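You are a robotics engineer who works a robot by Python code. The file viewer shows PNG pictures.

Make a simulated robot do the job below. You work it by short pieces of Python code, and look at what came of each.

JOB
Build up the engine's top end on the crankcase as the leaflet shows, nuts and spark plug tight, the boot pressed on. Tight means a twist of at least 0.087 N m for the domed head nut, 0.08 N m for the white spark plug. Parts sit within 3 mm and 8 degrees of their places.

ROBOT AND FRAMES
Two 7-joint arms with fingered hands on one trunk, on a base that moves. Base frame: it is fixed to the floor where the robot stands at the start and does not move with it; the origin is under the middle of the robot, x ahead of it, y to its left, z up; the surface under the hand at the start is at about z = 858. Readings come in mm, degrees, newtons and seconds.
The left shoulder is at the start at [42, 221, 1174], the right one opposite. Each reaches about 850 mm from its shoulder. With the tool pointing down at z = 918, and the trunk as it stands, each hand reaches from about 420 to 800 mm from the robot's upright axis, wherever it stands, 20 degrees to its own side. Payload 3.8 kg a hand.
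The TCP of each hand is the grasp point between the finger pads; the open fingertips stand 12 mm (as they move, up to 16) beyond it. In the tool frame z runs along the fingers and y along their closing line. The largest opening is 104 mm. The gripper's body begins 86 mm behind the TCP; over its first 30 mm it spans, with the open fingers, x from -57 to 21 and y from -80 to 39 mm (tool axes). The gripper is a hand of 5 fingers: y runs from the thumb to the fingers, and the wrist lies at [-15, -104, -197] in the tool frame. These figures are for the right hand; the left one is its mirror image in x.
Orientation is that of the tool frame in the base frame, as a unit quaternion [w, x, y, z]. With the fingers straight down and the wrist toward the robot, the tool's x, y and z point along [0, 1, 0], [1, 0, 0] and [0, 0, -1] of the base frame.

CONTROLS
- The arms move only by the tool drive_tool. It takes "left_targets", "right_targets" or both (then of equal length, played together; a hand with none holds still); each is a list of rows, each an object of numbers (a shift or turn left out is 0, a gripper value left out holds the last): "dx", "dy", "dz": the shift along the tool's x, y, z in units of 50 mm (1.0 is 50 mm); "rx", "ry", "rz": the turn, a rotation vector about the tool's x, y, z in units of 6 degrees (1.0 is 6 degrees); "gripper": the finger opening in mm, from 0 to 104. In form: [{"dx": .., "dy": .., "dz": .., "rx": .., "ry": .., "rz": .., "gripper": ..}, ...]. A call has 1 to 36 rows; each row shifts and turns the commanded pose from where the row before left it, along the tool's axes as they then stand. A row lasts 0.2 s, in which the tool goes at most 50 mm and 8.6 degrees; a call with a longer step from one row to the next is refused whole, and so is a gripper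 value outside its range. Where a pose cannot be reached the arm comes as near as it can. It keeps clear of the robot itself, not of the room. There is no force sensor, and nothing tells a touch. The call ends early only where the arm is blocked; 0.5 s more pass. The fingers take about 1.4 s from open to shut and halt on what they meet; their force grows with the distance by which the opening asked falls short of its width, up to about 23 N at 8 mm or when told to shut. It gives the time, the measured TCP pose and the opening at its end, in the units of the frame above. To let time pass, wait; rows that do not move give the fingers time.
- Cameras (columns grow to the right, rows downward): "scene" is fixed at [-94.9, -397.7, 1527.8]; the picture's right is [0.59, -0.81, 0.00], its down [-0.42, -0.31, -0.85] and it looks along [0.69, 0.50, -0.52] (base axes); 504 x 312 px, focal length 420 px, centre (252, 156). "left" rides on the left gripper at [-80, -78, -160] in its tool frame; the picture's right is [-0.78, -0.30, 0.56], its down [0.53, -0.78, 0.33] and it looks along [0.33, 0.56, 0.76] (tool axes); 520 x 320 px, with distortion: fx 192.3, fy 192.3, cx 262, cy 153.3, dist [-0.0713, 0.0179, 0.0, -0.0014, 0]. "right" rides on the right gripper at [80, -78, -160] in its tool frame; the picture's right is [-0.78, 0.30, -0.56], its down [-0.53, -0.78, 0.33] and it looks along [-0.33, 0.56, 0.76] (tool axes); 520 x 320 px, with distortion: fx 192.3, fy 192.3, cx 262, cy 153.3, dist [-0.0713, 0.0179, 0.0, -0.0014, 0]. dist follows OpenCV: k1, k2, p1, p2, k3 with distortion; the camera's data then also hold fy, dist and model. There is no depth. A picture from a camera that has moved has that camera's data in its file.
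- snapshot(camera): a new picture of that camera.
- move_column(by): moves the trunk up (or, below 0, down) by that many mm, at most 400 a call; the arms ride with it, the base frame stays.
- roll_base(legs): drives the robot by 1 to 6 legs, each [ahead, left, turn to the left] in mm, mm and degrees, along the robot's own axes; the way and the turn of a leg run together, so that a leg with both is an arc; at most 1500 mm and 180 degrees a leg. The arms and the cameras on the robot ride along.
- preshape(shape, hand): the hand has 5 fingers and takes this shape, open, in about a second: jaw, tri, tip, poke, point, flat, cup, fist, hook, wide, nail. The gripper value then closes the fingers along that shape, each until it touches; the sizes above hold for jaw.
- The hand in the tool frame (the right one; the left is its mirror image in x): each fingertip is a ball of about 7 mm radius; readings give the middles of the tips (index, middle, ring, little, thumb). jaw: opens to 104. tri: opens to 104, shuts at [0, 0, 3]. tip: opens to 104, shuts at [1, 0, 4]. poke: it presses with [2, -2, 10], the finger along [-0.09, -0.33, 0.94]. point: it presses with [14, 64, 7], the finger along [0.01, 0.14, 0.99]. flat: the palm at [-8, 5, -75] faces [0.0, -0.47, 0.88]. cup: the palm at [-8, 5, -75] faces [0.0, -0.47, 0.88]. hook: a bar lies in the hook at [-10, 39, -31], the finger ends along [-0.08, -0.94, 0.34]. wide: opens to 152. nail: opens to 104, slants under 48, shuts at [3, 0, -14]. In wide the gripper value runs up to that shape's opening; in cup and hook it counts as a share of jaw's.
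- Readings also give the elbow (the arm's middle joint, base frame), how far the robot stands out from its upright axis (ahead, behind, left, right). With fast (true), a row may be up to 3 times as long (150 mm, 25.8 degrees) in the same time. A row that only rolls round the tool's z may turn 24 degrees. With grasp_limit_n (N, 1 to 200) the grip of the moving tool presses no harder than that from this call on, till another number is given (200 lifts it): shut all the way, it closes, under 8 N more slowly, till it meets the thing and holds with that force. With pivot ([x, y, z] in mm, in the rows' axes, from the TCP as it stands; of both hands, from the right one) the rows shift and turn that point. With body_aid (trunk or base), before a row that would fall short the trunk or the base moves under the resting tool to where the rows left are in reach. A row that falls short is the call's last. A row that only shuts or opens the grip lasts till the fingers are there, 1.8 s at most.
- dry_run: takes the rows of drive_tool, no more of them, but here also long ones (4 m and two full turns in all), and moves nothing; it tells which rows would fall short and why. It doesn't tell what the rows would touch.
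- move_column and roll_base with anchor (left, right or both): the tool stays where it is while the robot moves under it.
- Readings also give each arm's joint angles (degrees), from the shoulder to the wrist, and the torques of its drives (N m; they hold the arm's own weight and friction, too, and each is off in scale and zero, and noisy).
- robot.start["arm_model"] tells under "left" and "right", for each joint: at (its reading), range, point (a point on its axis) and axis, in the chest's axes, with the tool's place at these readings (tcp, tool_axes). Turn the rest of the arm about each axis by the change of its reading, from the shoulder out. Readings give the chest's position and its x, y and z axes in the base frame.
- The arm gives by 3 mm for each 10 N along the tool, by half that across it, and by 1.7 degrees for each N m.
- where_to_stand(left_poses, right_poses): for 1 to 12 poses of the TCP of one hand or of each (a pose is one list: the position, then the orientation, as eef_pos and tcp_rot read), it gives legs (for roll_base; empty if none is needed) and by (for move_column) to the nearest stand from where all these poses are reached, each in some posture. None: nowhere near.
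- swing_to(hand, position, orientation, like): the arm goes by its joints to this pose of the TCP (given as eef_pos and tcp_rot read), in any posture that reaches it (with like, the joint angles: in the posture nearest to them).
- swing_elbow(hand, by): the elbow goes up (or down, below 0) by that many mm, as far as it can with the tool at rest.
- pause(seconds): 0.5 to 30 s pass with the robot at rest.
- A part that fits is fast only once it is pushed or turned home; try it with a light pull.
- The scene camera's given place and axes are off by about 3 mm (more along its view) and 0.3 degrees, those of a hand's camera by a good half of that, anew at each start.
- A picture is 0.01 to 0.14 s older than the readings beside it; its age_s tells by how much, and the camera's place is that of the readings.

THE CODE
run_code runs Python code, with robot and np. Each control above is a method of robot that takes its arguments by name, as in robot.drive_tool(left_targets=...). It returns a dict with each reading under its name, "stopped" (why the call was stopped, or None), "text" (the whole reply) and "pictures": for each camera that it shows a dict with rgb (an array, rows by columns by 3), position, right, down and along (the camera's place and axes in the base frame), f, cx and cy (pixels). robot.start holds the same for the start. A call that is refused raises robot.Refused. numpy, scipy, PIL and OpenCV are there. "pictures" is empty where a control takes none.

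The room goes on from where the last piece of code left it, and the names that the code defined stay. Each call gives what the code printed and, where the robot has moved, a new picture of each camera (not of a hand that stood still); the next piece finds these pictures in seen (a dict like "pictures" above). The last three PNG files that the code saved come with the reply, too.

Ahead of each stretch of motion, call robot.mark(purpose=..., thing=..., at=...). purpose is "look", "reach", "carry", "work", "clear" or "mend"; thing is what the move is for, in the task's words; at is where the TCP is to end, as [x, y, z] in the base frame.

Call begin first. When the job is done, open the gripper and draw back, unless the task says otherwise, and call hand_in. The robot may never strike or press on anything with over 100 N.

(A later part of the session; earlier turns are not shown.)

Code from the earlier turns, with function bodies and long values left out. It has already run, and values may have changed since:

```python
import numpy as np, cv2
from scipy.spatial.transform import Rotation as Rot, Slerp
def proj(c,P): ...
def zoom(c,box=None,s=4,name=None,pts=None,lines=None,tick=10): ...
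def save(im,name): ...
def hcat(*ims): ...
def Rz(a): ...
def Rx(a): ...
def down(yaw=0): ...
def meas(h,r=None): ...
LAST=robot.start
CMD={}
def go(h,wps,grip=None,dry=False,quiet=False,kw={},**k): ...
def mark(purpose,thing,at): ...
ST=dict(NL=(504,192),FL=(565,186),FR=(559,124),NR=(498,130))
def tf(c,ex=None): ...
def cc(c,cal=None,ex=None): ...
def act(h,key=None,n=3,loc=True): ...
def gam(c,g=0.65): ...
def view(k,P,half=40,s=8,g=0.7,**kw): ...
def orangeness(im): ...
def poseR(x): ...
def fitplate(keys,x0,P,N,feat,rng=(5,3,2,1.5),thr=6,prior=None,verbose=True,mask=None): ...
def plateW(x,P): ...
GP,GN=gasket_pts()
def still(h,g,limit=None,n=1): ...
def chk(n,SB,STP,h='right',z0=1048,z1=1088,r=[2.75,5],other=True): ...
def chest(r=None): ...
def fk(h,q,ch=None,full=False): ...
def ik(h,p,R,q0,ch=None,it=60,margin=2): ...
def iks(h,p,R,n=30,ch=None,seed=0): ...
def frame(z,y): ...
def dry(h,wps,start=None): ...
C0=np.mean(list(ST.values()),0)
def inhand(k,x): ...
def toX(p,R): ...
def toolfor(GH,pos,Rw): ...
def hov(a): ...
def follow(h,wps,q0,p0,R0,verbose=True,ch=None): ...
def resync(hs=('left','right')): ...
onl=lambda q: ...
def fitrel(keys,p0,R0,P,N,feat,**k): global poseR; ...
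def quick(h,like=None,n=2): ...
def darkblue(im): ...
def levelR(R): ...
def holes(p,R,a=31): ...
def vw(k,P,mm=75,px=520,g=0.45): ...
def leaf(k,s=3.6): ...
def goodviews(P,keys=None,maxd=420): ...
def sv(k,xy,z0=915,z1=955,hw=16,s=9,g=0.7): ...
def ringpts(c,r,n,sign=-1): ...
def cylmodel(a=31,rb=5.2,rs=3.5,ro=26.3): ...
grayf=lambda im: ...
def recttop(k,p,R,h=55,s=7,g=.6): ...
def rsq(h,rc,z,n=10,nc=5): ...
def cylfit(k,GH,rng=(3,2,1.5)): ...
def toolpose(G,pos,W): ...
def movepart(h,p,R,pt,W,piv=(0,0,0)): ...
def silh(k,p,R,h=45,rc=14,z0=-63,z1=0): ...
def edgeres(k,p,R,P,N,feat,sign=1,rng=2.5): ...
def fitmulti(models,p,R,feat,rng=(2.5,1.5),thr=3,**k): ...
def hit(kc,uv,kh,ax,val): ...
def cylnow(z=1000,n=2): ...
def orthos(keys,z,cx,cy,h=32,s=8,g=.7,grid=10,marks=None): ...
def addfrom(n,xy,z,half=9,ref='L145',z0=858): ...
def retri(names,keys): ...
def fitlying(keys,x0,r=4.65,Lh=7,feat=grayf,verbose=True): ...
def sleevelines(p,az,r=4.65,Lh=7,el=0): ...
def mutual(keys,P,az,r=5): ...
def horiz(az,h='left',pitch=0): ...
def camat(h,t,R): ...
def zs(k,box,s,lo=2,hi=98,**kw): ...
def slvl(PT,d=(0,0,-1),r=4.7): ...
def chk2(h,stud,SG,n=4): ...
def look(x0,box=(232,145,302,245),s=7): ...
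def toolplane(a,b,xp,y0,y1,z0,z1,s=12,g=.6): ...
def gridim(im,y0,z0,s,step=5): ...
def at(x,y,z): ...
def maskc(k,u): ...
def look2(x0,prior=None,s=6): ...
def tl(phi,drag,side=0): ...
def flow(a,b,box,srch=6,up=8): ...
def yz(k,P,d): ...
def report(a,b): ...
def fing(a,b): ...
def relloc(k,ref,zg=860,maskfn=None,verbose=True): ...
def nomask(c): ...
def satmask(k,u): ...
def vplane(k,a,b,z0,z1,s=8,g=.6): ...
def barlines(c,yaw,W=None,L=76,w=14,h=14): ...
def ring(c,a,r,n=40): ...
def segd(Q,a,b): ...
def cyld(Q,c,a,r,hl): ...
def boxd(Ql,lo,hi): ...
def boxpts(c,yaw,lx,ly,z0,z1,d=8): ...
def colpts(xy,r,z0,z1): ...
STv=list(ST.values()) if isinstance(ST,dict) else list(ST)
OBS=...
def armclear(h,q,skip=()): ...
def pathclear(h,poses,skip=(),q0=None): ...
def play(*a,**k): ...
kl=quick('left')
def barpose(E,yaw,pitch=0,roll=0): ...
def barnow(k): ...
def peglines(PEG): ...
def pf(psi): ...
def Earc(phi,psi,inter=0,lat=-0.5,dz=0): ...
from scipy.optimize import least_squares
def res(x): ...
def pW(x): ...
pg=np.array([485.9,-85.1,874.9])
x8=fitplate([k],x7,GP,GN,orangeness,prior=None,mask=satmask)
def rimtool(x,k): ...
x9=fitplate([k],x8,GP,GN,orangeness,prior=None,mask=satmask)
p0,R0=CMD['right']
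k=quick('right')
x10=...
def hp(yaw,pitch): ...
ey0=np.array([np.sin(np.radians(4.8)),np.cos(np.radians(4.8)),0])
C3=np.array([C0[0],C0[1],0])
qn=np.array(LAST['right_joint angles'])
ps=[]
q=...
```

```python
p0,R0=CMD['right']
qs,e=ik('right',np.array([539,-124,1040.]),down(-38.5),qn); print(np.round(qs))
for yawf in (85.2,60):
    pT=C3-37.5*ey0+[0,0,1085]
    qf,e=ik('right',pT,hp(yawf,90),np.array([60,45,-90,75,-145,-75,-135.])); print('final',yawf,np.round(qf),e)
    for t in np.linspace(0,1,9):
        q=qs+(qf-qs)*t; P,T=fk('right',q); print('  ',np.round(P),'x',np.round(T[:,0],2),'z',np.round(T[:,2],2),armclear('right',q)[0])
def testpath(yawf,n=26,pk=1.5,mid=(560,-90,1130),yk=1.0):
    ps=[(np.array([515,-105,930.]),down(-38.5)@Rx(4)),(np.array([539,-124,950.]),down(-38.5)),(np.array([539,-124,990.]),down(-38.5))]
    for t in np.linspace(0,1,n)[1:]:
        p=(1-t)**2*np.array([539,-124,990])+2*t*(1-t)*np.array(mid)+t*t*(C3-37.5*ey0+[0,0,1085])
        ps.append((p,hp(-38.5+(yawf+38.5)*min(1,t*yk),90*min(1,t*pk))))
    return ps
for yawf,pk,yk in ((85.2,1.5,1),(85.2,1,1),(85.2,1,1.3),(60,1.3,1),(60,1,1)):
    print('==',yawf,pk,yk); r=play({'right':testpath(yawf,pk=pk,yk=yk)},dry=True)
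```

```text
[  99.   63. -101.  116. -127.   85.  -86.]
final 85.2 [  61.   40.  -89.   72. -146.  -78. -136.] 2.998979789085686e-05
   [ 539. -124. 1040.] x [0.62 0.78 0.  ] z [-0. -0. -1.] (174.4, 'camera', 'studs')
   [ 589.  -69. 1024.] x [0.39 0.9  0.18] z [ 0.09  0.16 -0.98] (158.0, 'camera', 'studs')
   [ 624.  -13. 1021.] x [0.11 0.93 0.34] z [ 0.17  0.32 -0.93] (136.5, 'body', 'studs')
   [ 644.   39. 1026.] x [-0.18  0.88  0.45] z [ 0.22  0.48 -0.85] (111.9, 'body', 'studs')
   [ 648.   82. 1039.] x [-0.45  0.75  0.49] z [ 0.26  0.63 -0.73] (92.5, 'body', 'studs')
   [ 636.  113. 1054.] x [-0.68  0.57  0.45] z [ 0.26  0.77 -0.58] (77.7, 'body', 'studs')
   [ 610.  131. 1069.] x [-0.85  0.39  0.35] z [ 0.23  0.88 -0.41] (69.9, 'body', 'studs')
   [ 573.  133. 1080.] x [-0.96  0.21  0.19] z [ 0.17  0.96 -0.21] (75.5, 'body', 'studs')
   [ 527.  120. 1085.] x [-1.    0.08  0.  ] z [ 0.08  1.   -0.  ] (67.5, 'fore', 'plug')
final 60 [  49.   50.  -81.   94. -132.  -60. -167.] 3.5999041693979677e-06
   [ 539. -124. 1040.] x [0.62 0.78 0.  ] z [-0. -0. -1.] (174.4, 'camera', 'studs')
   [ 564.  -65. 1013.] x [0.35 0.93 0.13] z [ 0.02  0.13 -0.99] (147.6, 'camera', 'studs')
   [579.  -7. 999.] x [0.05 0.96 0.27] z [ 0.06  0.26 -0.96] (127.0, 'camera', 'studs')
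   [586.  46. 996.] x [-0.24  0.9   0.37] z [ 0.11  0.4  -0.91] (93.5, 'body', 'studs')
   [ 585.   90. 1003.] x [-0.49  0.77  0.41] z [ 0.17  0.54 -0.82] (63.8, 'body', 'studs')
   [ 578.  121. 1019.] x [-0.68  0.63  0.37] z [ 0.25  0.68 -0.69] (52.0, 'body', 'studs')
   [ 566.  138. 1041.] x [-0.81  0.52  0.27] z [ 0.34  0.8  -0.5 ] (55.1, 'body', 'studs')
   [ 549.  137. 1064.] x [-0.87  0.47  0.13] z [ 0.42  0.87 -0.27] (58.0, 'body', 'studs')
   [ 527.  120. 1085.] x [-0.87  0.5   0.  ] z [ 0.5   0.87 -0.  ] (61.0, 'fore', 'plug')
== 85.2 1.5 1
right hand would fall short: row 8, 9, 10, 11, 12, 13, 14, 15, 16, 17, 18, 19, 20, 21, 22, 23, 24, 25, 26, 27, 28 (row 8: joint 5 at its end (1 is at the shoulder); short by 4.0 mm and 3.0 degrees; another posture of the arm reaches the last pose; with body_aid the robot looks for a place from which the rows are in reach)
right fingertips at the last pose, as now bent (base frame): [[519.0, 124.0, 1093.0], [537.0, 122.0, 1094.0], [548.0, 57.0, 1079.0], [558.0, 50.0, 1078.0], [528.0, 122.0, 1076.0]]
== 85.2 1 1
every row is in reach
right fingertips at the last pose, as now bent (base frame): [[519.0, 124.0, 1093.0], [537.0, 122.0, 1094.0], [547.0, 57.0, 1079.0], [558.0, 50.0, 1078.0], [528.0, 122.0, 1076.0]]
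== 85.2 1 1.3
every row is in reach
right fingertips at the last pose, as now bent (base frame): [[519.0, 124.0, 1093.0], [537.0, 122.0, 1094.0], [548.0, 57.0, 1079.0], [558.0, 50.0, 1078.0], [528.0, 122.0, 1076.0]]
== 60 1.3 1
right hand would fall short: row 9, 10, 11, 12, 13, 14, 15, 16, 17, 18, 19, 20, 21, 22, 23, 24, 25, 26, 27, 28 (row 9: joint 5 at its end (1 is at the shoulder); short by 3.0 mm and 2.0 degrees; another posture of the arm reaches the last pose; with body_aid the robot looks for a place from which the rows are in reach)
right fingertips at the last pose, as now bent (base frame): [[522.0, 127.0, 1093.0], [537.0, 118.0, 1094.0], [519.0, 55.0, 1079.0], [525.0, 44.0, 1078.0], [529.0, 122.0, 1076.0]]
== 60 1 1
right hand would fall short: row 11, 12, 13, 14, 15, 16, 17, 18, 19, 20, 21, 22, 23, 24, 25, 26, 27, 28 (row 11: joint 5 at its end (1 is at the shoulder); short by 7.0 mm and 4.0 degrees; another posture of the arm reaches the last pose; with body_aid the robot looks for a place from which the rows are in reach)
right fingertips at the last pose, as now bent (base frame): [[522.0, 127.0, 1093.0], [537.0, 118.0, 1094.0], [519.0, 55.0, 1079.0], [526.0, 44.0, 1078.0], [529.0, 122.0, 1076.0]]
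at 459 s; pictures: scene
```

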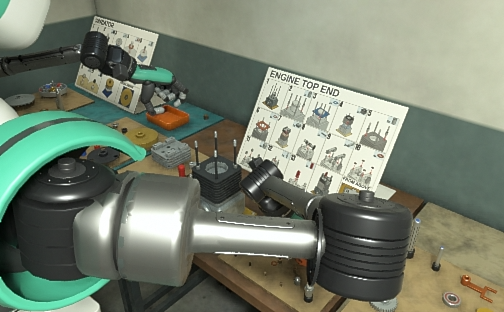

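```python
W10=pW(x10); H=x10[:3]+W10@np.array([0,-43,-0.75]); print(H)
u=W10[:,1].copy(); u[2]=0; u/=np.linalg.norm(u)
yawh=np.degrees(np.arctan2(-u[1],-u[0])); print(yawh)
H[2]=858.2
p0,R0=CMD['right']; pm,Rm=meas('right')
hook0=pm+Rm@np.array([1.8,8.8,-6.6]); r0=np.linalg.norm(hook0-H); ph0=np.degrees(np.arcsin((hook0-H)[2]/r0)); print(r0,ph0)
ps=[]
for t in (0.06,0.2,0.38,0.56,0.73,0.87,0.96,1):
    ph=np.radians(ph0+(89-ph0)*t); R=down(-41.5+1.5*t)@Rx(8*(1-t))
    hk=np.array([1.8*(1-t)+0.5*t,8.8*(1-t)+1.5*t,-6.6*(1-t)-4.5*t])
    ps.append((H+(r0*(1-t)+67.3*t)*(np.cos(ph)*u+np.array([0,0,np.sin(ph)]))-R@hk-(pm-p0)*(1-t),R))
print(np.round(ps[-1][0],1),pathclear('right',ps))
mark('work','orange gasket (stand it on its edge)',ps[-1][0])
play({'right':ps})
k=quick('right'); print(k,LAST['right_fingertips'])
save(view(k,ps[-1][0]-[0,0,15],half=65,s=7),'a.png')
```

```text
[ 538.73 -124.26  859.14]
-38.50168231855834
67.48588164343607 33.65645090872371
[ 536.3 -122.9  921. ] ((50.5, 'body', 'plug', 0, 0.0), array([  87.,   59., -107.,  110., -139.,   76.,  -75.]))
right pos [ 539.  -123.8  922.1] err [ 2.66 -0.85  1.11] rot err [0.11 0.3  0.05] grip 0.0 tri q [  87.   59. -107.  110. -138.   76.  -76.]
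t 460.8 stopped None
R329 [[9.1, 3.1, 3.4], [-9.2, 2.9, 4.2], [-25.4, -7.7, -58.5], [-35.8, -8.1, -64.9], [0.2, -5.0, 1.3]]
at 461 s; pictures: scene, right, a.png
```

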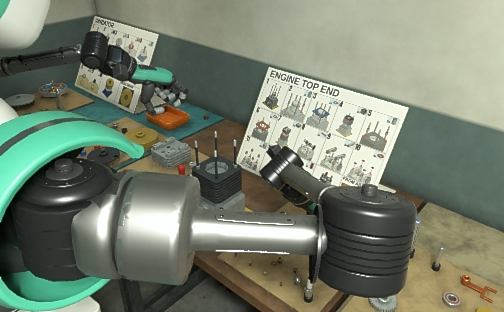

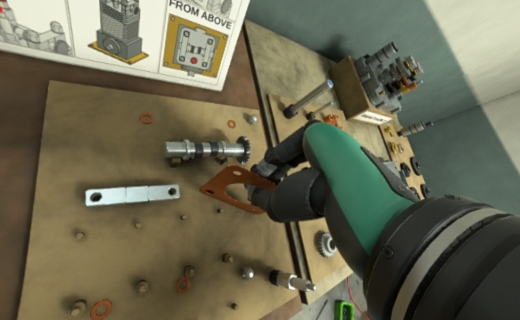

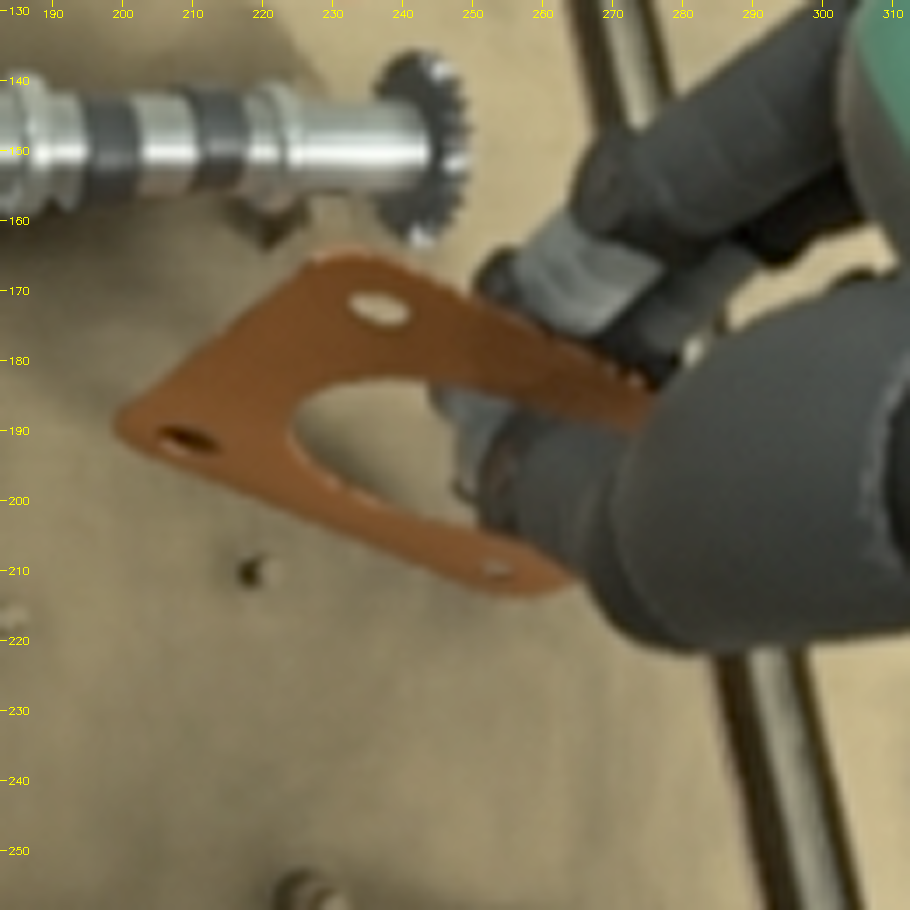

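```python
def fitholes(k,uvs,locs,x0):
    s=least_squares(lambda x:np.concatenate([(proj(cc(k),plateW(x,np.array(locs,float)))-np.array(uvs)).ravel(),0.01*(x-x0)]),np.array(x0,float)); print(np.round(s.x,2),np.round(s.fun[:2*len(uvs)],2)); return s.x
xa=fitholes(k,[(236.6,172.6),(209.5,191.5),(253.5,209.7)],[(31,31,-0.75),(31,-31,-0.75),(-31,-31,-0.75)],np.array([538,-124,901,90,0,51.5]))
x11=fitplate([k],xa,GP,GN,orangeness,prior=None,mask=satmask); print(rimtool(x11,k))
W=pW(x11); print([np.round(x11[:3]+W@np.array([a,b,-0.75]),1) for a,b in ((43,-43),(43,43),(-43,43),(-43,-43))])
def platelines(x):
    sq=[]; 
    for cx,cy,a0 in ((35,35,0),(-35,35,90),(-35,-35,180),(35,-35,270)):
        sq+=[(cx+8*np.cos(np.radians(a0+a)),cy+8*np.sin(np.radians(a0+a)),-0.75) for a in np.linspace(0,90,6)]
    L=[plateW(x,np.array(sq+sq[:1])),plateW(x,ring((0,0,-0.75),(0,0,1),25.5))]
    for a,b,r in ((31,31,3.6),(-31,-31,3.6),(31,-31,5.4),(-31,31,5.4)): L.append(plateW(x,ring((a,b,-0.75),(0,0,1),r)))
    return L
save(view(k,ps[-1][0]-[0,0,15],half=55,s=9,lines=platelines(x11)),'a.png')
```

```text
[ 537.67 -123.51  900.62   97.34    6.04   50.3 ] [-0. -0.  0.  0.  0.  0.]
plate [ 536.29 -121.5   905.6    96.6     3.15   52.97] n [('R329', 85)] med 0.28 sd [0.14 0.53 1.11 0.2  1.63 1.6 ]
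[array([  0.2,   0.5, -26.3]), array([ 9. , -2.5, -7.4]), array([-8.9, -0.6, -7.3]), array([-0.1, -4.2, 16.4])]
[array([555.7, -82.4, 863.2]), array([563.6, -88.4, 948.7]), array([ 515.6, -159.8,  948.1]), array([ 507.7, -153.8,  862.7])]
at 461 s; pictures: a.png
```

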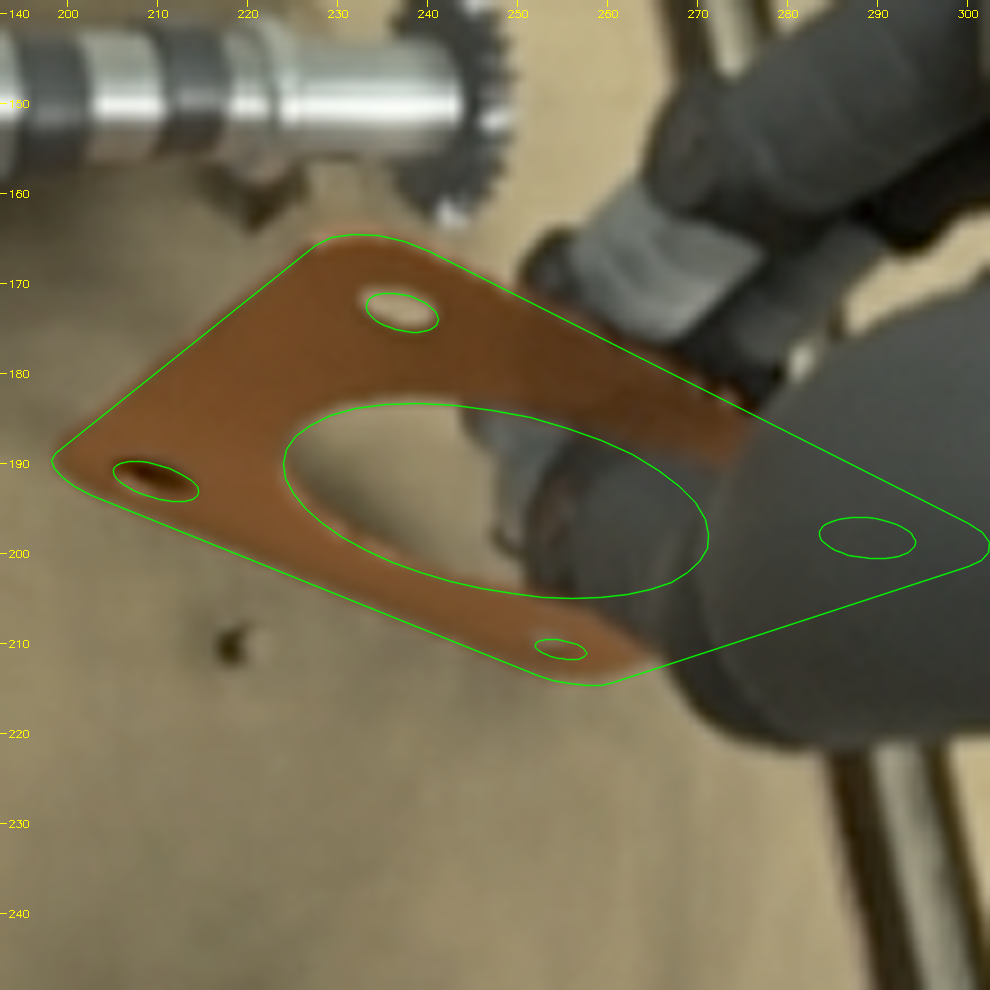

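```python
p0,R0=CMD['right']
pe=np.array([p0[0],p0[1],0])+u*6.5+[0,0,936.2]
ps=[(p0+[0,0,-1.5],R0),(p0+[0,0,-2.5],R0),(p0+u*2+[0,0,-1],R0),(p0+u*4+[0,0,4],R0),(p0+u*6+[0,0,10],R0),(pe,R0)]
mark('work','orange gasket (pinch its rim)',pe)
play({'right':ps},{'right':[10,18,18,18,18,18]})
k=quick('right'); print(k,LAST['right_fingertips'])
xs=np.array([534,-121,900.5,95,2,52.])
save(view(k,pe-[0,0,25],half=55,s=9,lines=platelines(xs)),'a.png')
```

```text
right pos [ 531.  -120.4  936.8] err [-0.25 -1.5   0.6 ] rot err [0.16 0.2  0.05] grip 17.5 tri q [  88.   60. -106.  112. -137.   79.  -77.]
t 462.4 stopped None
R330 [[8.9, 15.3, 4.2], [-9.5, 16.3, 3.7], [-25.0, -6.6, -55.0], [-36.2, -7.4, -62.0], [0.4, -17.0, 3.1]]
at 462 s; pictures: scene, right, a.png
```

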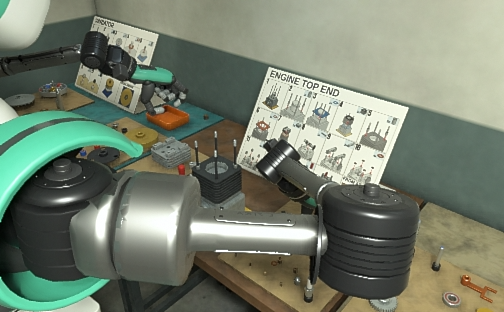

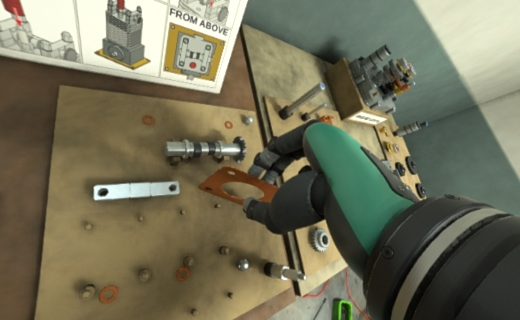

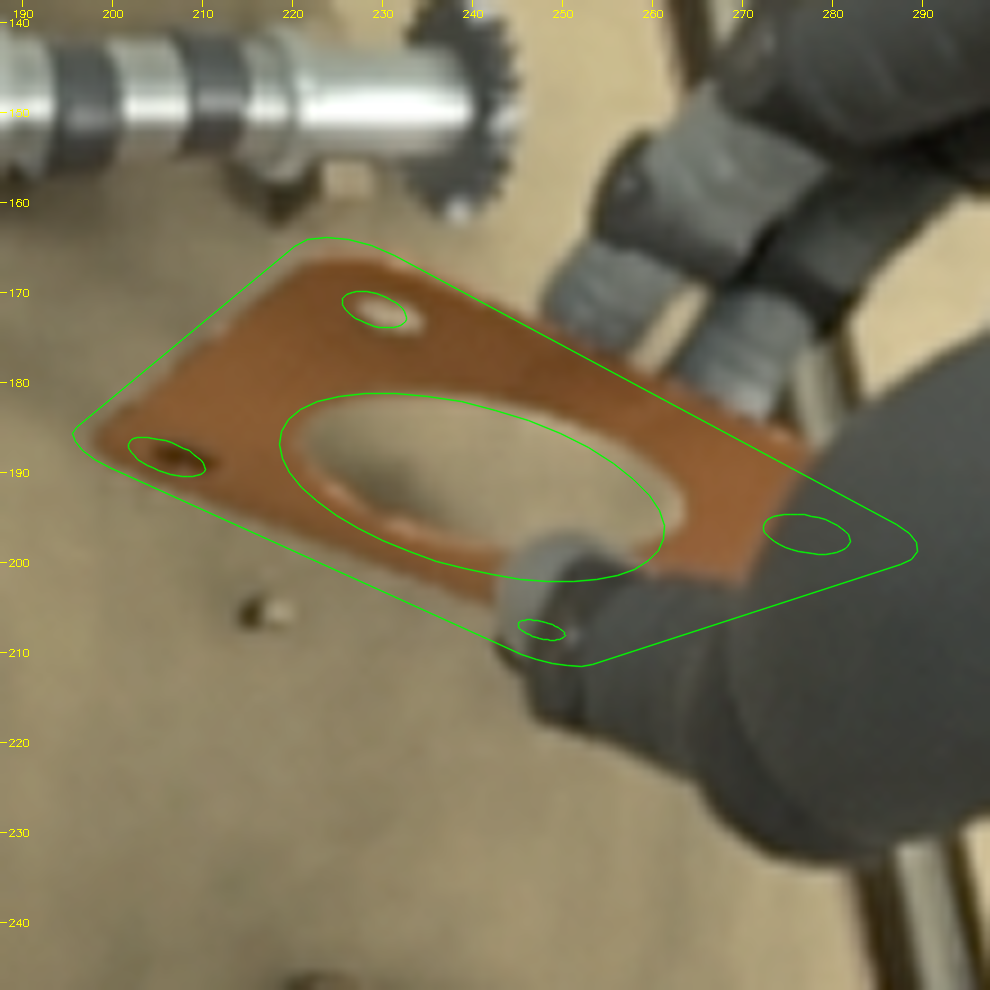

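```python
x12=fitplate([k],xs+np.array([0,-2,0,-2,0,0]),GP,GN,orangeness,prior=None,mask=satmask); print(rimtool(x12,k))
W=pW(x12); print([np.round(x12[:3]+W@np.array([a,b,-0.75]),1) for a,b in ((43,-43),(43,43),(-43,43),(-43,-43))])
save(view(k,pe-[0,0,25],half=55,s=9,lines=platelines(x12)),'a.png')
```

```text
plate [ 534.69 -124.59  899.38   94.4     1.25   56.96] n [('R330', 88)] med 0.30 sd [0.09 0.36 0.67 0.13 2.87 2.79]
[array([-0.5,  8. , -5.5]), array([ 8.2,  5.4, 13.5]), array([-9.7,  7.9, 13.5]), array([-1. ,  4.9, 37.3])]
[array([553.9, -85.8, 856.6]), array([559.5, -89.4, 942.4]), array([ 514.2, -162.5,  942.2]), array([ 508.6, -158.9,  856.5])]
at 462 s; pictures: a.png
```

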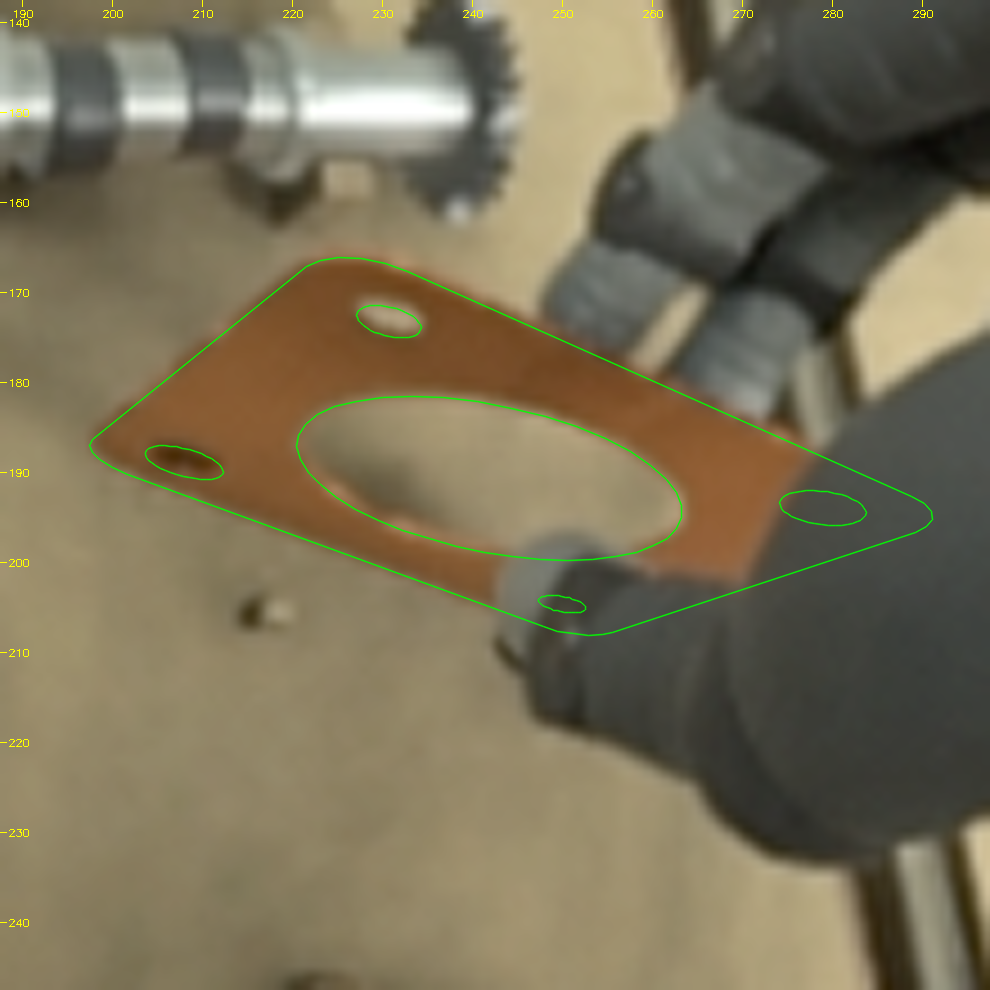

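```python
still('right',0,10)
k=quick('right'); print(k,LAST['right_fingertips'])
xs=x12.copy(); xs[:3]+=np.append(u[:2]*3.5,0); xs[3]=90; xs[4]=0; xs[5]=51
x13=fitplate([k],xs,GP,GN,orangeness,prior=None,mask=satmask); print(rimtool(x13,k))
save(view(k,pe-[0,0,25],half=55,s=9,lines=platelines(x13)),'a.png')
```

```text
right pos [ 531.  -120.6  936.4] err [-0.25 -1.7   0.2 ] rot err [0.16 0.2  0.05] grip 0.1 tri q [  88.   60. -106.  112. -137.   79.  -77.]
t 463.9 stopped None
   tips [8.0, 4.3, 4.2] [-8.5, 6.2, 2.5] [-0.6, -7.4, 1.8]
R331 [[8.0, 4.3, 4.2], [-8.5, 6.2, 2.5], [-25.7, -7.0, -59.8], [-35.6, -7.2, -66.1], [-0.6, -7.4, 1.8]]
plate [ 527.11 -119.07  905.5    94.34   -5.52   60.53] n [('R331', 83)] med 0.29 sd [0.13 0.53 1.23 0.18 2.75 2.76]
[array([ -0.8,  -1.6, -12. ]), array([ 7.9, -3.7,  7.1]), array([-10. ,  -2.1,   6.9]), array([-1.5, -4.6, 30.9])]
at 464 s; pictures: scene, right, a.png
```

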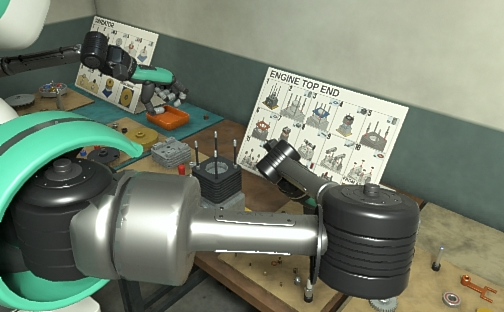

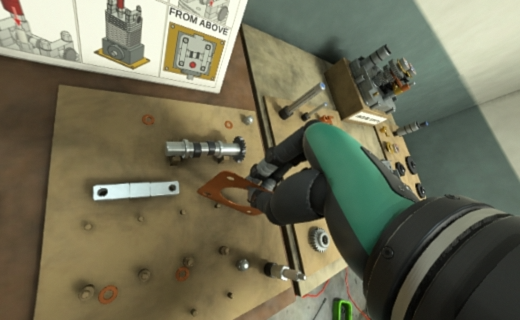

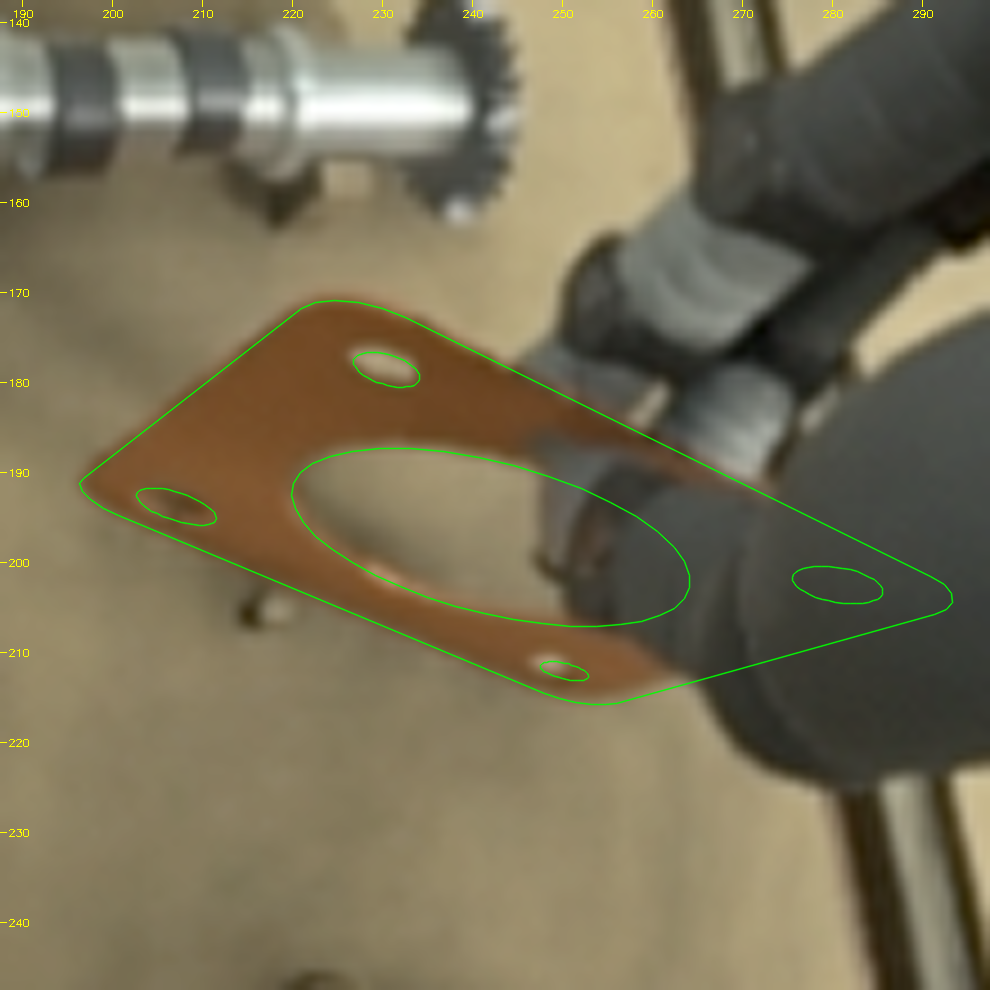

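```python
p0,R0=CMD['right']; y0=-40
pT=C3-38*ey0+[0,0,1090]
ps=[(p0+[0,0,5],R0),(p0+[0,0,20],R0),(p0+[2,2,45],down(y0+2)@Rx(-1))]
pa=ps[-1][0]; n=21
for t in np.linspace(0,1,n)[1:]:
    s=t if t<0.85 else t+0.0
    s=1-(1-t)**1.25
    p=(1-s)**3*pa+3*s*(1-s)**2*np.array([540,-115,1110])+3*s*s*(1-s)*np.array([535,20,1130])+s**3*pT
    ps.append((p,hp(y0+2+(85.2-y0-2)*min(1,s*1.08),1+89*s)))
Qp=np.array([[a,-2,b] for a in (-43,0,43) for b in (-8,35,80)])
for i,(p,R) in enumerate(ps):
    Q=p+Qp@R.T; d=min(np.linalg.norm(Q[:,None]-OBS[o][None],axis=2).min() for o in ('studs','cyl','leaflet','cam'))
    if i%3==0 or i>18: print(i,np.round(p),round(d),end='; ')
print(); print(pathclear('right',ps))
r=play({'right':ps},dry=True)
```

```text
0 [ 531. -119.  941.] 29; 3 [ 534. -115. 1004.] 38; 6 [ 536.  -94. 1057.] 79; 9 [ 536.  -57. 1089.] 116; 12 [ 535.  -12. 1105.] 60; 15 [ 533.   35. 1108.] 27; 18 [ 530.   78. 1103.] 33; 19 [ 529.   91. 1100.] 29; 20 [ 528.  102. 1096.] 27; 21 [ 527.  112. 1093.] 28; 22 [ 527.  119. 1090.] 30; 
((60.3, 'fore', 'plug', 22, 0.0), array([  50.,   39.,  -71.,   73., -159.,  -74., -128.]))
every row is in reach
right fingertips at the last pose, as now bent (base frame): [[520.0, 124.0, 1094.0], [537.0, 122.0, 1095.0], [548.0, 58.0, 1082.0], [558.0, 51.0, 1082.0], [528.0, 122.0, 1082.0]]
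at 464 s; pictures: scene
```

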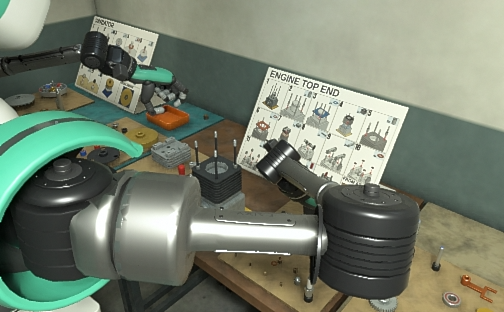

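```python
mark('carry','orange gasket',pT)
pr,Rr=tf(k); relp=Rr.T@(x13[:3]-pr); relW=Rr.T@pW(x13)
play({'right':ps[:3]})
k2=quick('right'); print(k2,LAST['right_fingertips'])
save(hcat(zoom(gam(k,0.7),(190,160,290,225),s=9),zoom(gam(k2,0.7),(190,160,290,225),s=9)),'a.png')
```

```text
right pos [ 533.9 -116.   982.6] err [0.65 0.9  1.4 ] rot err [-0.16  0.28 -0.05] grip 0.1 tri q [  92.   62. -104.  115. -134.   82.  -80.]
t 465.0 stopped None
R332 [[9.4, 4.2, 3.5], [-7.9, 5.1, 2.5], [-24.8, -5.0, -65.2], [-37.1, -6.2, -69.7], [-0.6, -7.4, 1.8]]
at 465 s; pictures: scene, right, a.png
```

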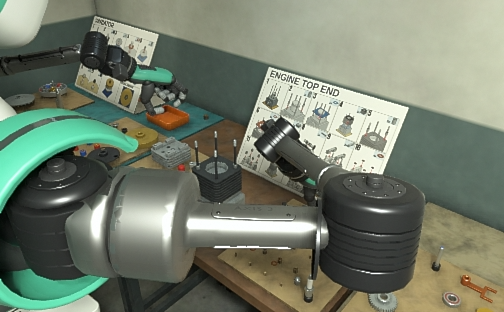

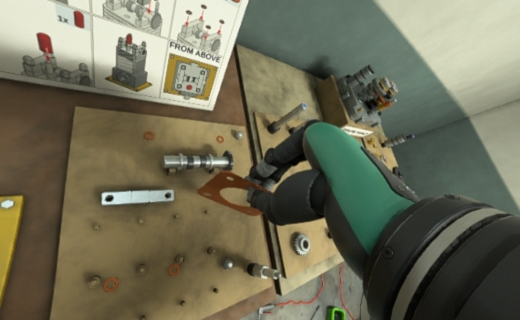

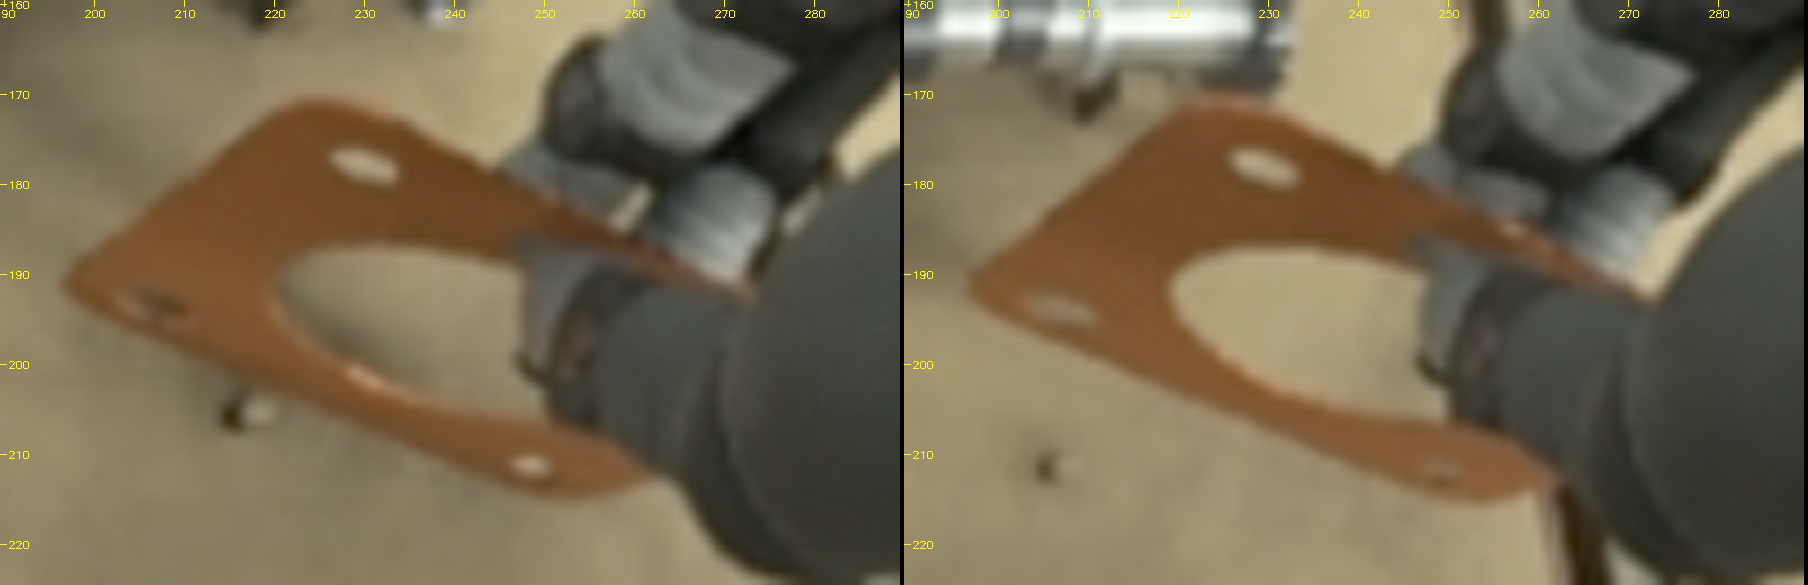

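```python
play({'right':ps[3:]})
k=quick('right'); print(k,LAST['right_fingertips'])
kl=act('left'); print(kl)
save(hcat(zoom(gam(k,0.7),(170,150,290,270),s=7),view(kl,C3+[0,0,1075],half=60,s=7)),'a.png')
```

```text
Traceback (most recent call last):
  File "code282", line 1, in <module>
    play({'right':ps[3:]})
    ~~~~^^^^^^^^^^^^^^^^^^
  File "code254", line 11, in play
    r=_play0(*a,**k)
Refused: row 1 steps farther than a row can; nothing moved
at 465 s; pictures: scene
```

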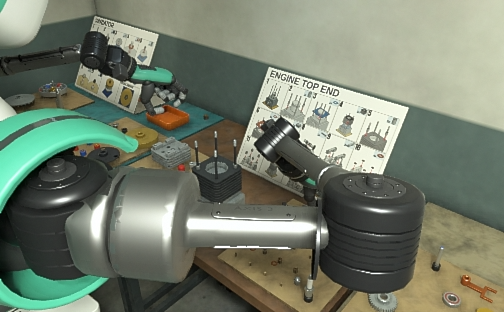

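```python
print(CMD['right'][0],pa)
ps=[]
N=26; tt=np.linspace(0,1,N+1)[1:]
vv=np.minimum(1,np.minimum((np.arange(N)+1)/3,(N-np.arange(N))/4)); ss=np.cumsum(vv)/vv.sum()
for s in ss:
    p=(1-s)**3*pa+3*s*(1-s)**2*np.array([540,-115,1110])+3*s*s*(1-s)*np.array([535,20,1130])+s**3*pT
    ps.append((p,hp(y0+2+(85.2-y0-2)*min(1,s*1.08),1+89*s)))
print(max(np.degrees(Rot.from_matrix(a[1].T@b[1]).magnitude()) for a,b in zip([CMD['right']]+ps,ps)))
play({'right':ps})
k=quick('right'); print(k,LAST['right_fingertips'])
kl=act('left'); print(kl)
save(hcat(zoom(gam(k,0.7),(170,150,290,270),s=7),view(kl,C3+[0,0,1075],half=60,s=7)),'a.png')
```

```text
[ 533.25 -116.9   981.2 ] [ 533.25 -116.9   981.2 ]
6.810963875951457
right pos [ 528.2  119.2 1091.2] err [1.47 0.02 1.2 ] rot err [-0.24  0.09 -0.14] grip 0.1 tri q [  58.   41.  -84.   73. -150.  -76. -133.]
t 472.1 stopped None
R333 [[9.4, 4.2, 3.5], [-7.9, 5.1, 2.5], [-24.8, -5.0, -65.2], [-37.3, -6.3, -70.5], [0.5, -5.8, 2.8]]
L334 n 87 ex [ 1.72  1.2  -0.38  0.   -0.11 -0.13] sd [0.18 0.14 0.25] med 0.11
   L334 tool [ 545.72  314.7  1085.32] - cmd [ 0.72 -0.3   0.32] rot [-0.03 -0.4  -0.14]
L334
at 472 s; pictures: scene, right, a.png
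```

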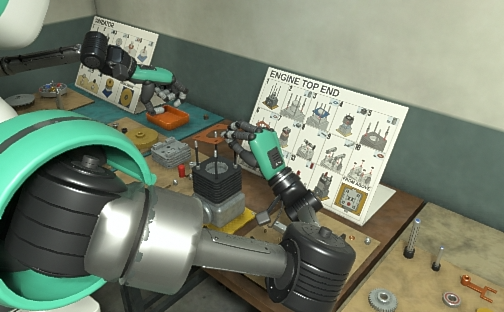

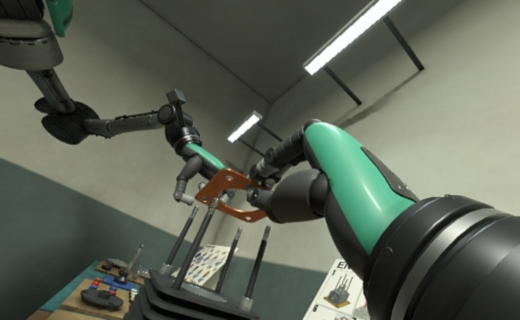

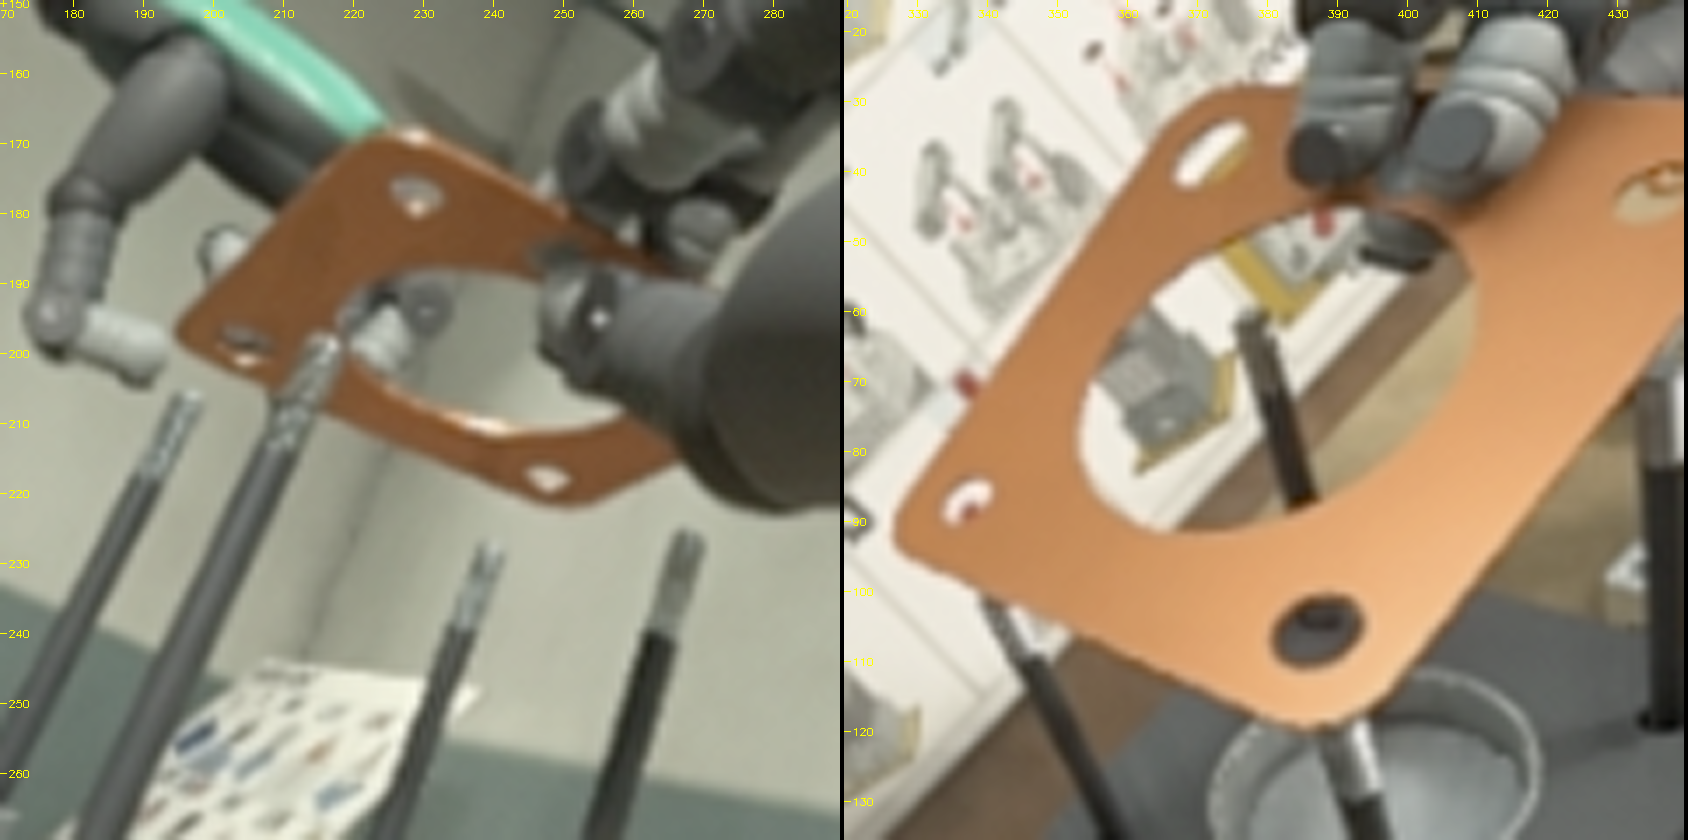

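```python
xa=fitholes(kl,[(387.3,105.7),(337.2,87.2),(372,37.5),(434.5,43)],[(-31,31,-0.75),(31,31,-0.75),(31,-31,-0.75),(-31,-31,-0.75)],np.array([530,155,1082,-10,0,-4.8]))
xp=fitplate([kl],xa,GP,GN,orangeness,prior=None,mask=satmask)
def holeerr(x):
    Hs=plateW(x,np.array([(-31,31,-0.75),(31,31,-0.75),(31,-31,-0.75),(-31,-31,-0.75)]))
    return np.round(np.c_[Hs[:,:2]-np.array([np.array(ST[n])[:2] for n in ('NL','FL','FR','NR')]),Hs[:,2]],1)
print(holeerr(xa)); print(holeerr(xp))
p,R=meas('right'); print('tcp in plate',pW(xp).T@(p-xp[:3]))
sl=[ring((s[0],s[1],1061.5),(0,0,1),2.75) for s in STv]
save(hcat(view(kl,C3+[0,0,1075],half=70,s=7,lines=platelines(xp)+sl),zoom(gam(k,0.7),(170,150,290,270),s=7,lines=platelines(xp)+sl)),'a.png')
```

```text
[ 532.79  152.68 1081.97  -12.7    -3.41   -6.51] [-0.08 -0.07  0.1   0.04 -0.13 -0.03  0.1   0.06]
plate [ 531.37  154.2  1082.83  -11.42   -3.27   -6.3 ] n [('L334', 83)] med 0.31 sd [0.2  0.25 0.27 0.24 0.19 0.14]
[[   3.8   -5.  1072.6]
 [   3.6   -6.1 1076.2]
 [   2.    -4.1 1089.9]
 [   2.2   -2.9 1086.3]]
[[   2.3   -3.4 1074.2]
 [   2.1   -4.3 1077.7]
 [   0.7   -2.7 1090. ]
 [   0.9   -1.6 1086.5]]
tcp in plate [  0.76 -36.1    1.21]
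at 472 s; pictures: a.png
```

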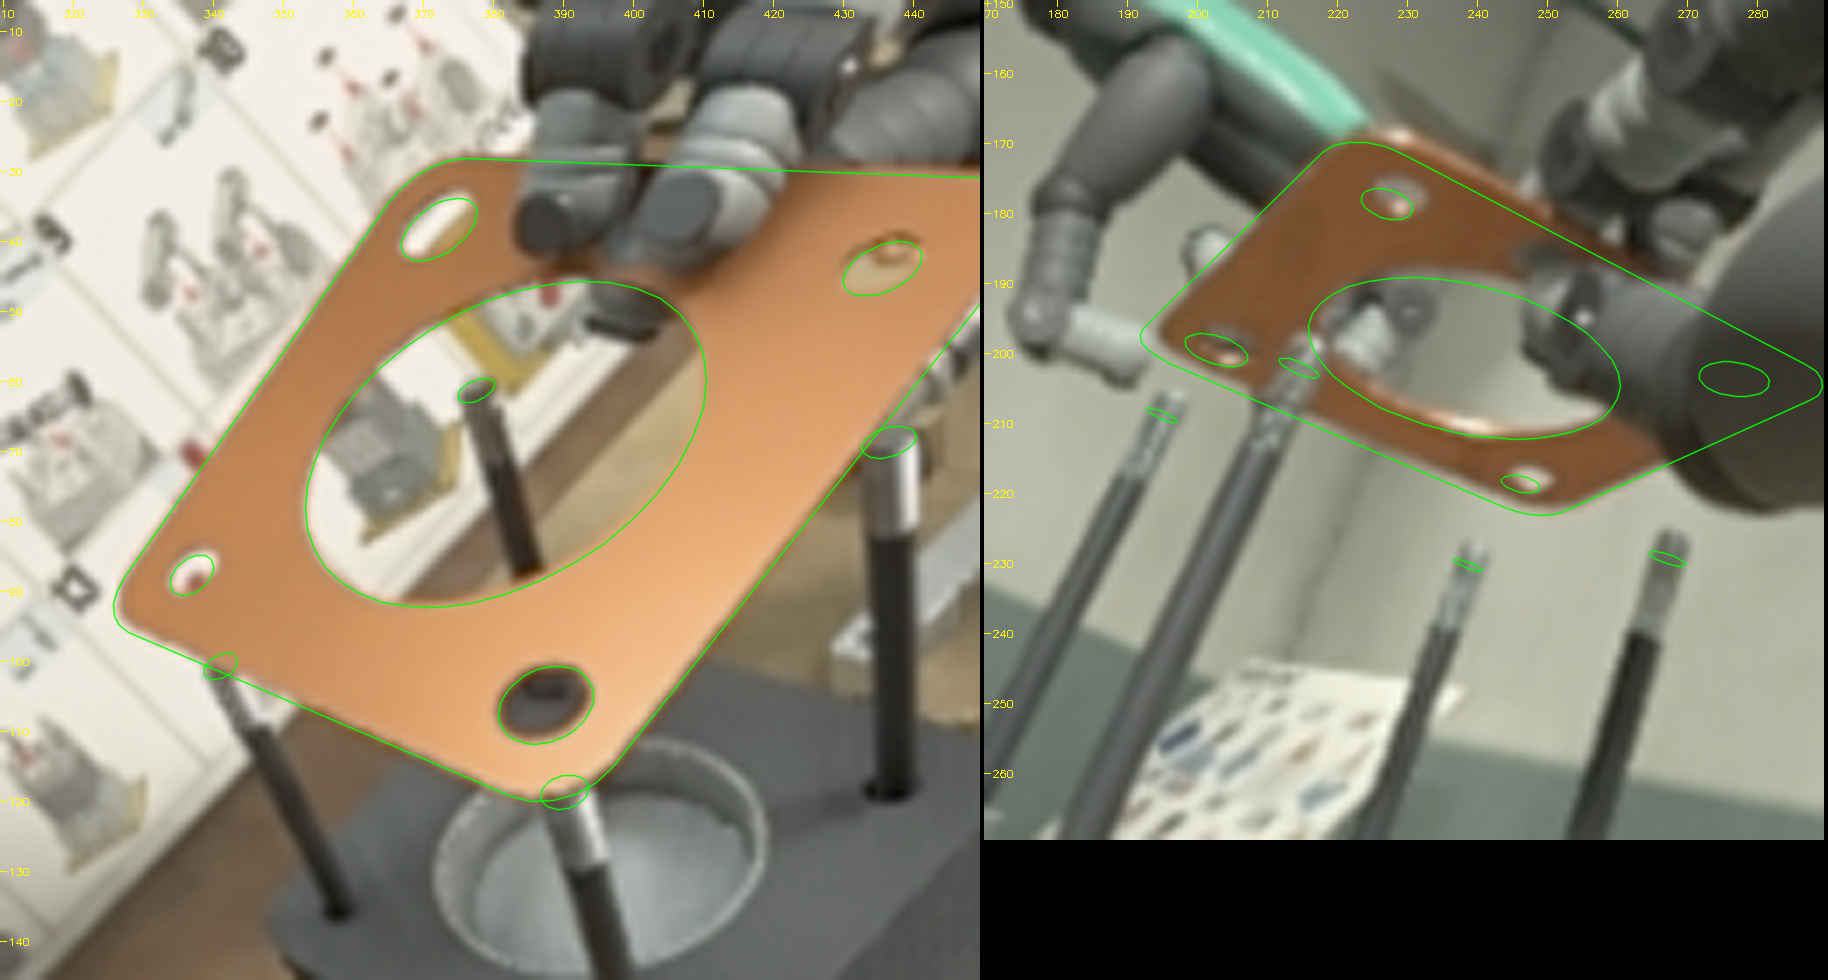

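```python
def corr(x,zc,roll=0,frac=1.0):
    # new commanded pose that brings the fitted plate x to the studs' centre at height zc
    p,R=CMD['right']; W=pW(x); Wt=Rz(-4.75)@Rx(roll); D=Wt@W.T
    ct=np.array([C0[0],C0[1],zc]); c=x[:3]+W@np.array([0,0,-0.75])
    return ct+D@(p-c),D@R
for roll in (0,-3,-5):
    for zc in (1069,1050,1042):
        pp,RR=corr(xp,zc,roll); print(roll,zc,np.round(pp,1),pathclear('right',[(pp,RR)]),pathclear('right',[(pp-30*ey0,RR)])[0])
```

```text
0 1069 [ 526.2  121.2 1069.8] ((35.1, 'wrist', 'cam', 0, 0.0), array([  52.,   31.,  -82.,   61., -146.,  -88., -133.])) (24.1, 'fore', 'plug', 0, 0.0)
0 1050 [ 526.2  121.2 1050.8] ((24.2, 'wrist', 'cam', 0, 0.0), array([  51.,   28.,  -82.,   56., -146.,  -91., -132.])) (13.7, 'fore', 'plug', 0, 0.0)
0 1042 [ 526.2  121.2 1042.8] ((22.1, 'wrist', 'cam', 0, 0.0), array([  51.,   27.,  -83.,   53., -146.,  -93., -132.])) (9.8, 'fore', 'plug', 0, 0.0)
-3 1069 [ 526.2  121.3 1071.7] ((40.2, 'fore', 'plug', 0, 0.0), array([  53.,   34.,  -82.,   64., -147.,  -85., -133.])) (29.3, 'fore', 'plug', 0, 0.0)
-3 1050 [ 526.2  121.3 1052.7] ((30.2, 'fore', 'plug', 0, 0.0), array([  52.,   31.,  -83.,   59., -147.,  -88., -133.])) (17.2, 'fore', 'plug', 0, 0.0)
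-3 1042 [ 526.2  121.3 1044.7] ((25.7, 'wrist', 'cam', 0, 0.0), array([  52.,   30.,  -83.,   57., -147.,  -89., -133.])) (12.5, 'fore', 'plug', 0, 0.0)
-5 1069 [ 526.2  121.4 1073. ] ((43.4, 'fore', 'plug', 0, 0.0), array([  54.,   35.,  -83.,   66., -147.,  -83., -133.])) (33.8, 'fore', 'plug', 0, 0.0)
-5 1050 [ 526.2  121.4 1054. ] ((32.4, 'fore', 'plug', 0, 0.0), array([  53.,   33.,  -83.,   61., -148.,  -86., -133.])) (20.9, 'fore', 'plug', 0, 0.0)
-5 1042 [ 526.2  121.4 1046. ] ((28.3, 'fore', 'plug', 0, 0.0), array([  52.,   32.,  -84.,   59., -148.,  -87., -133.])) (15.8, 'fore', 'plug', 0, 0.0)
at 472 s; pictures: none, as the robot has not moved
```

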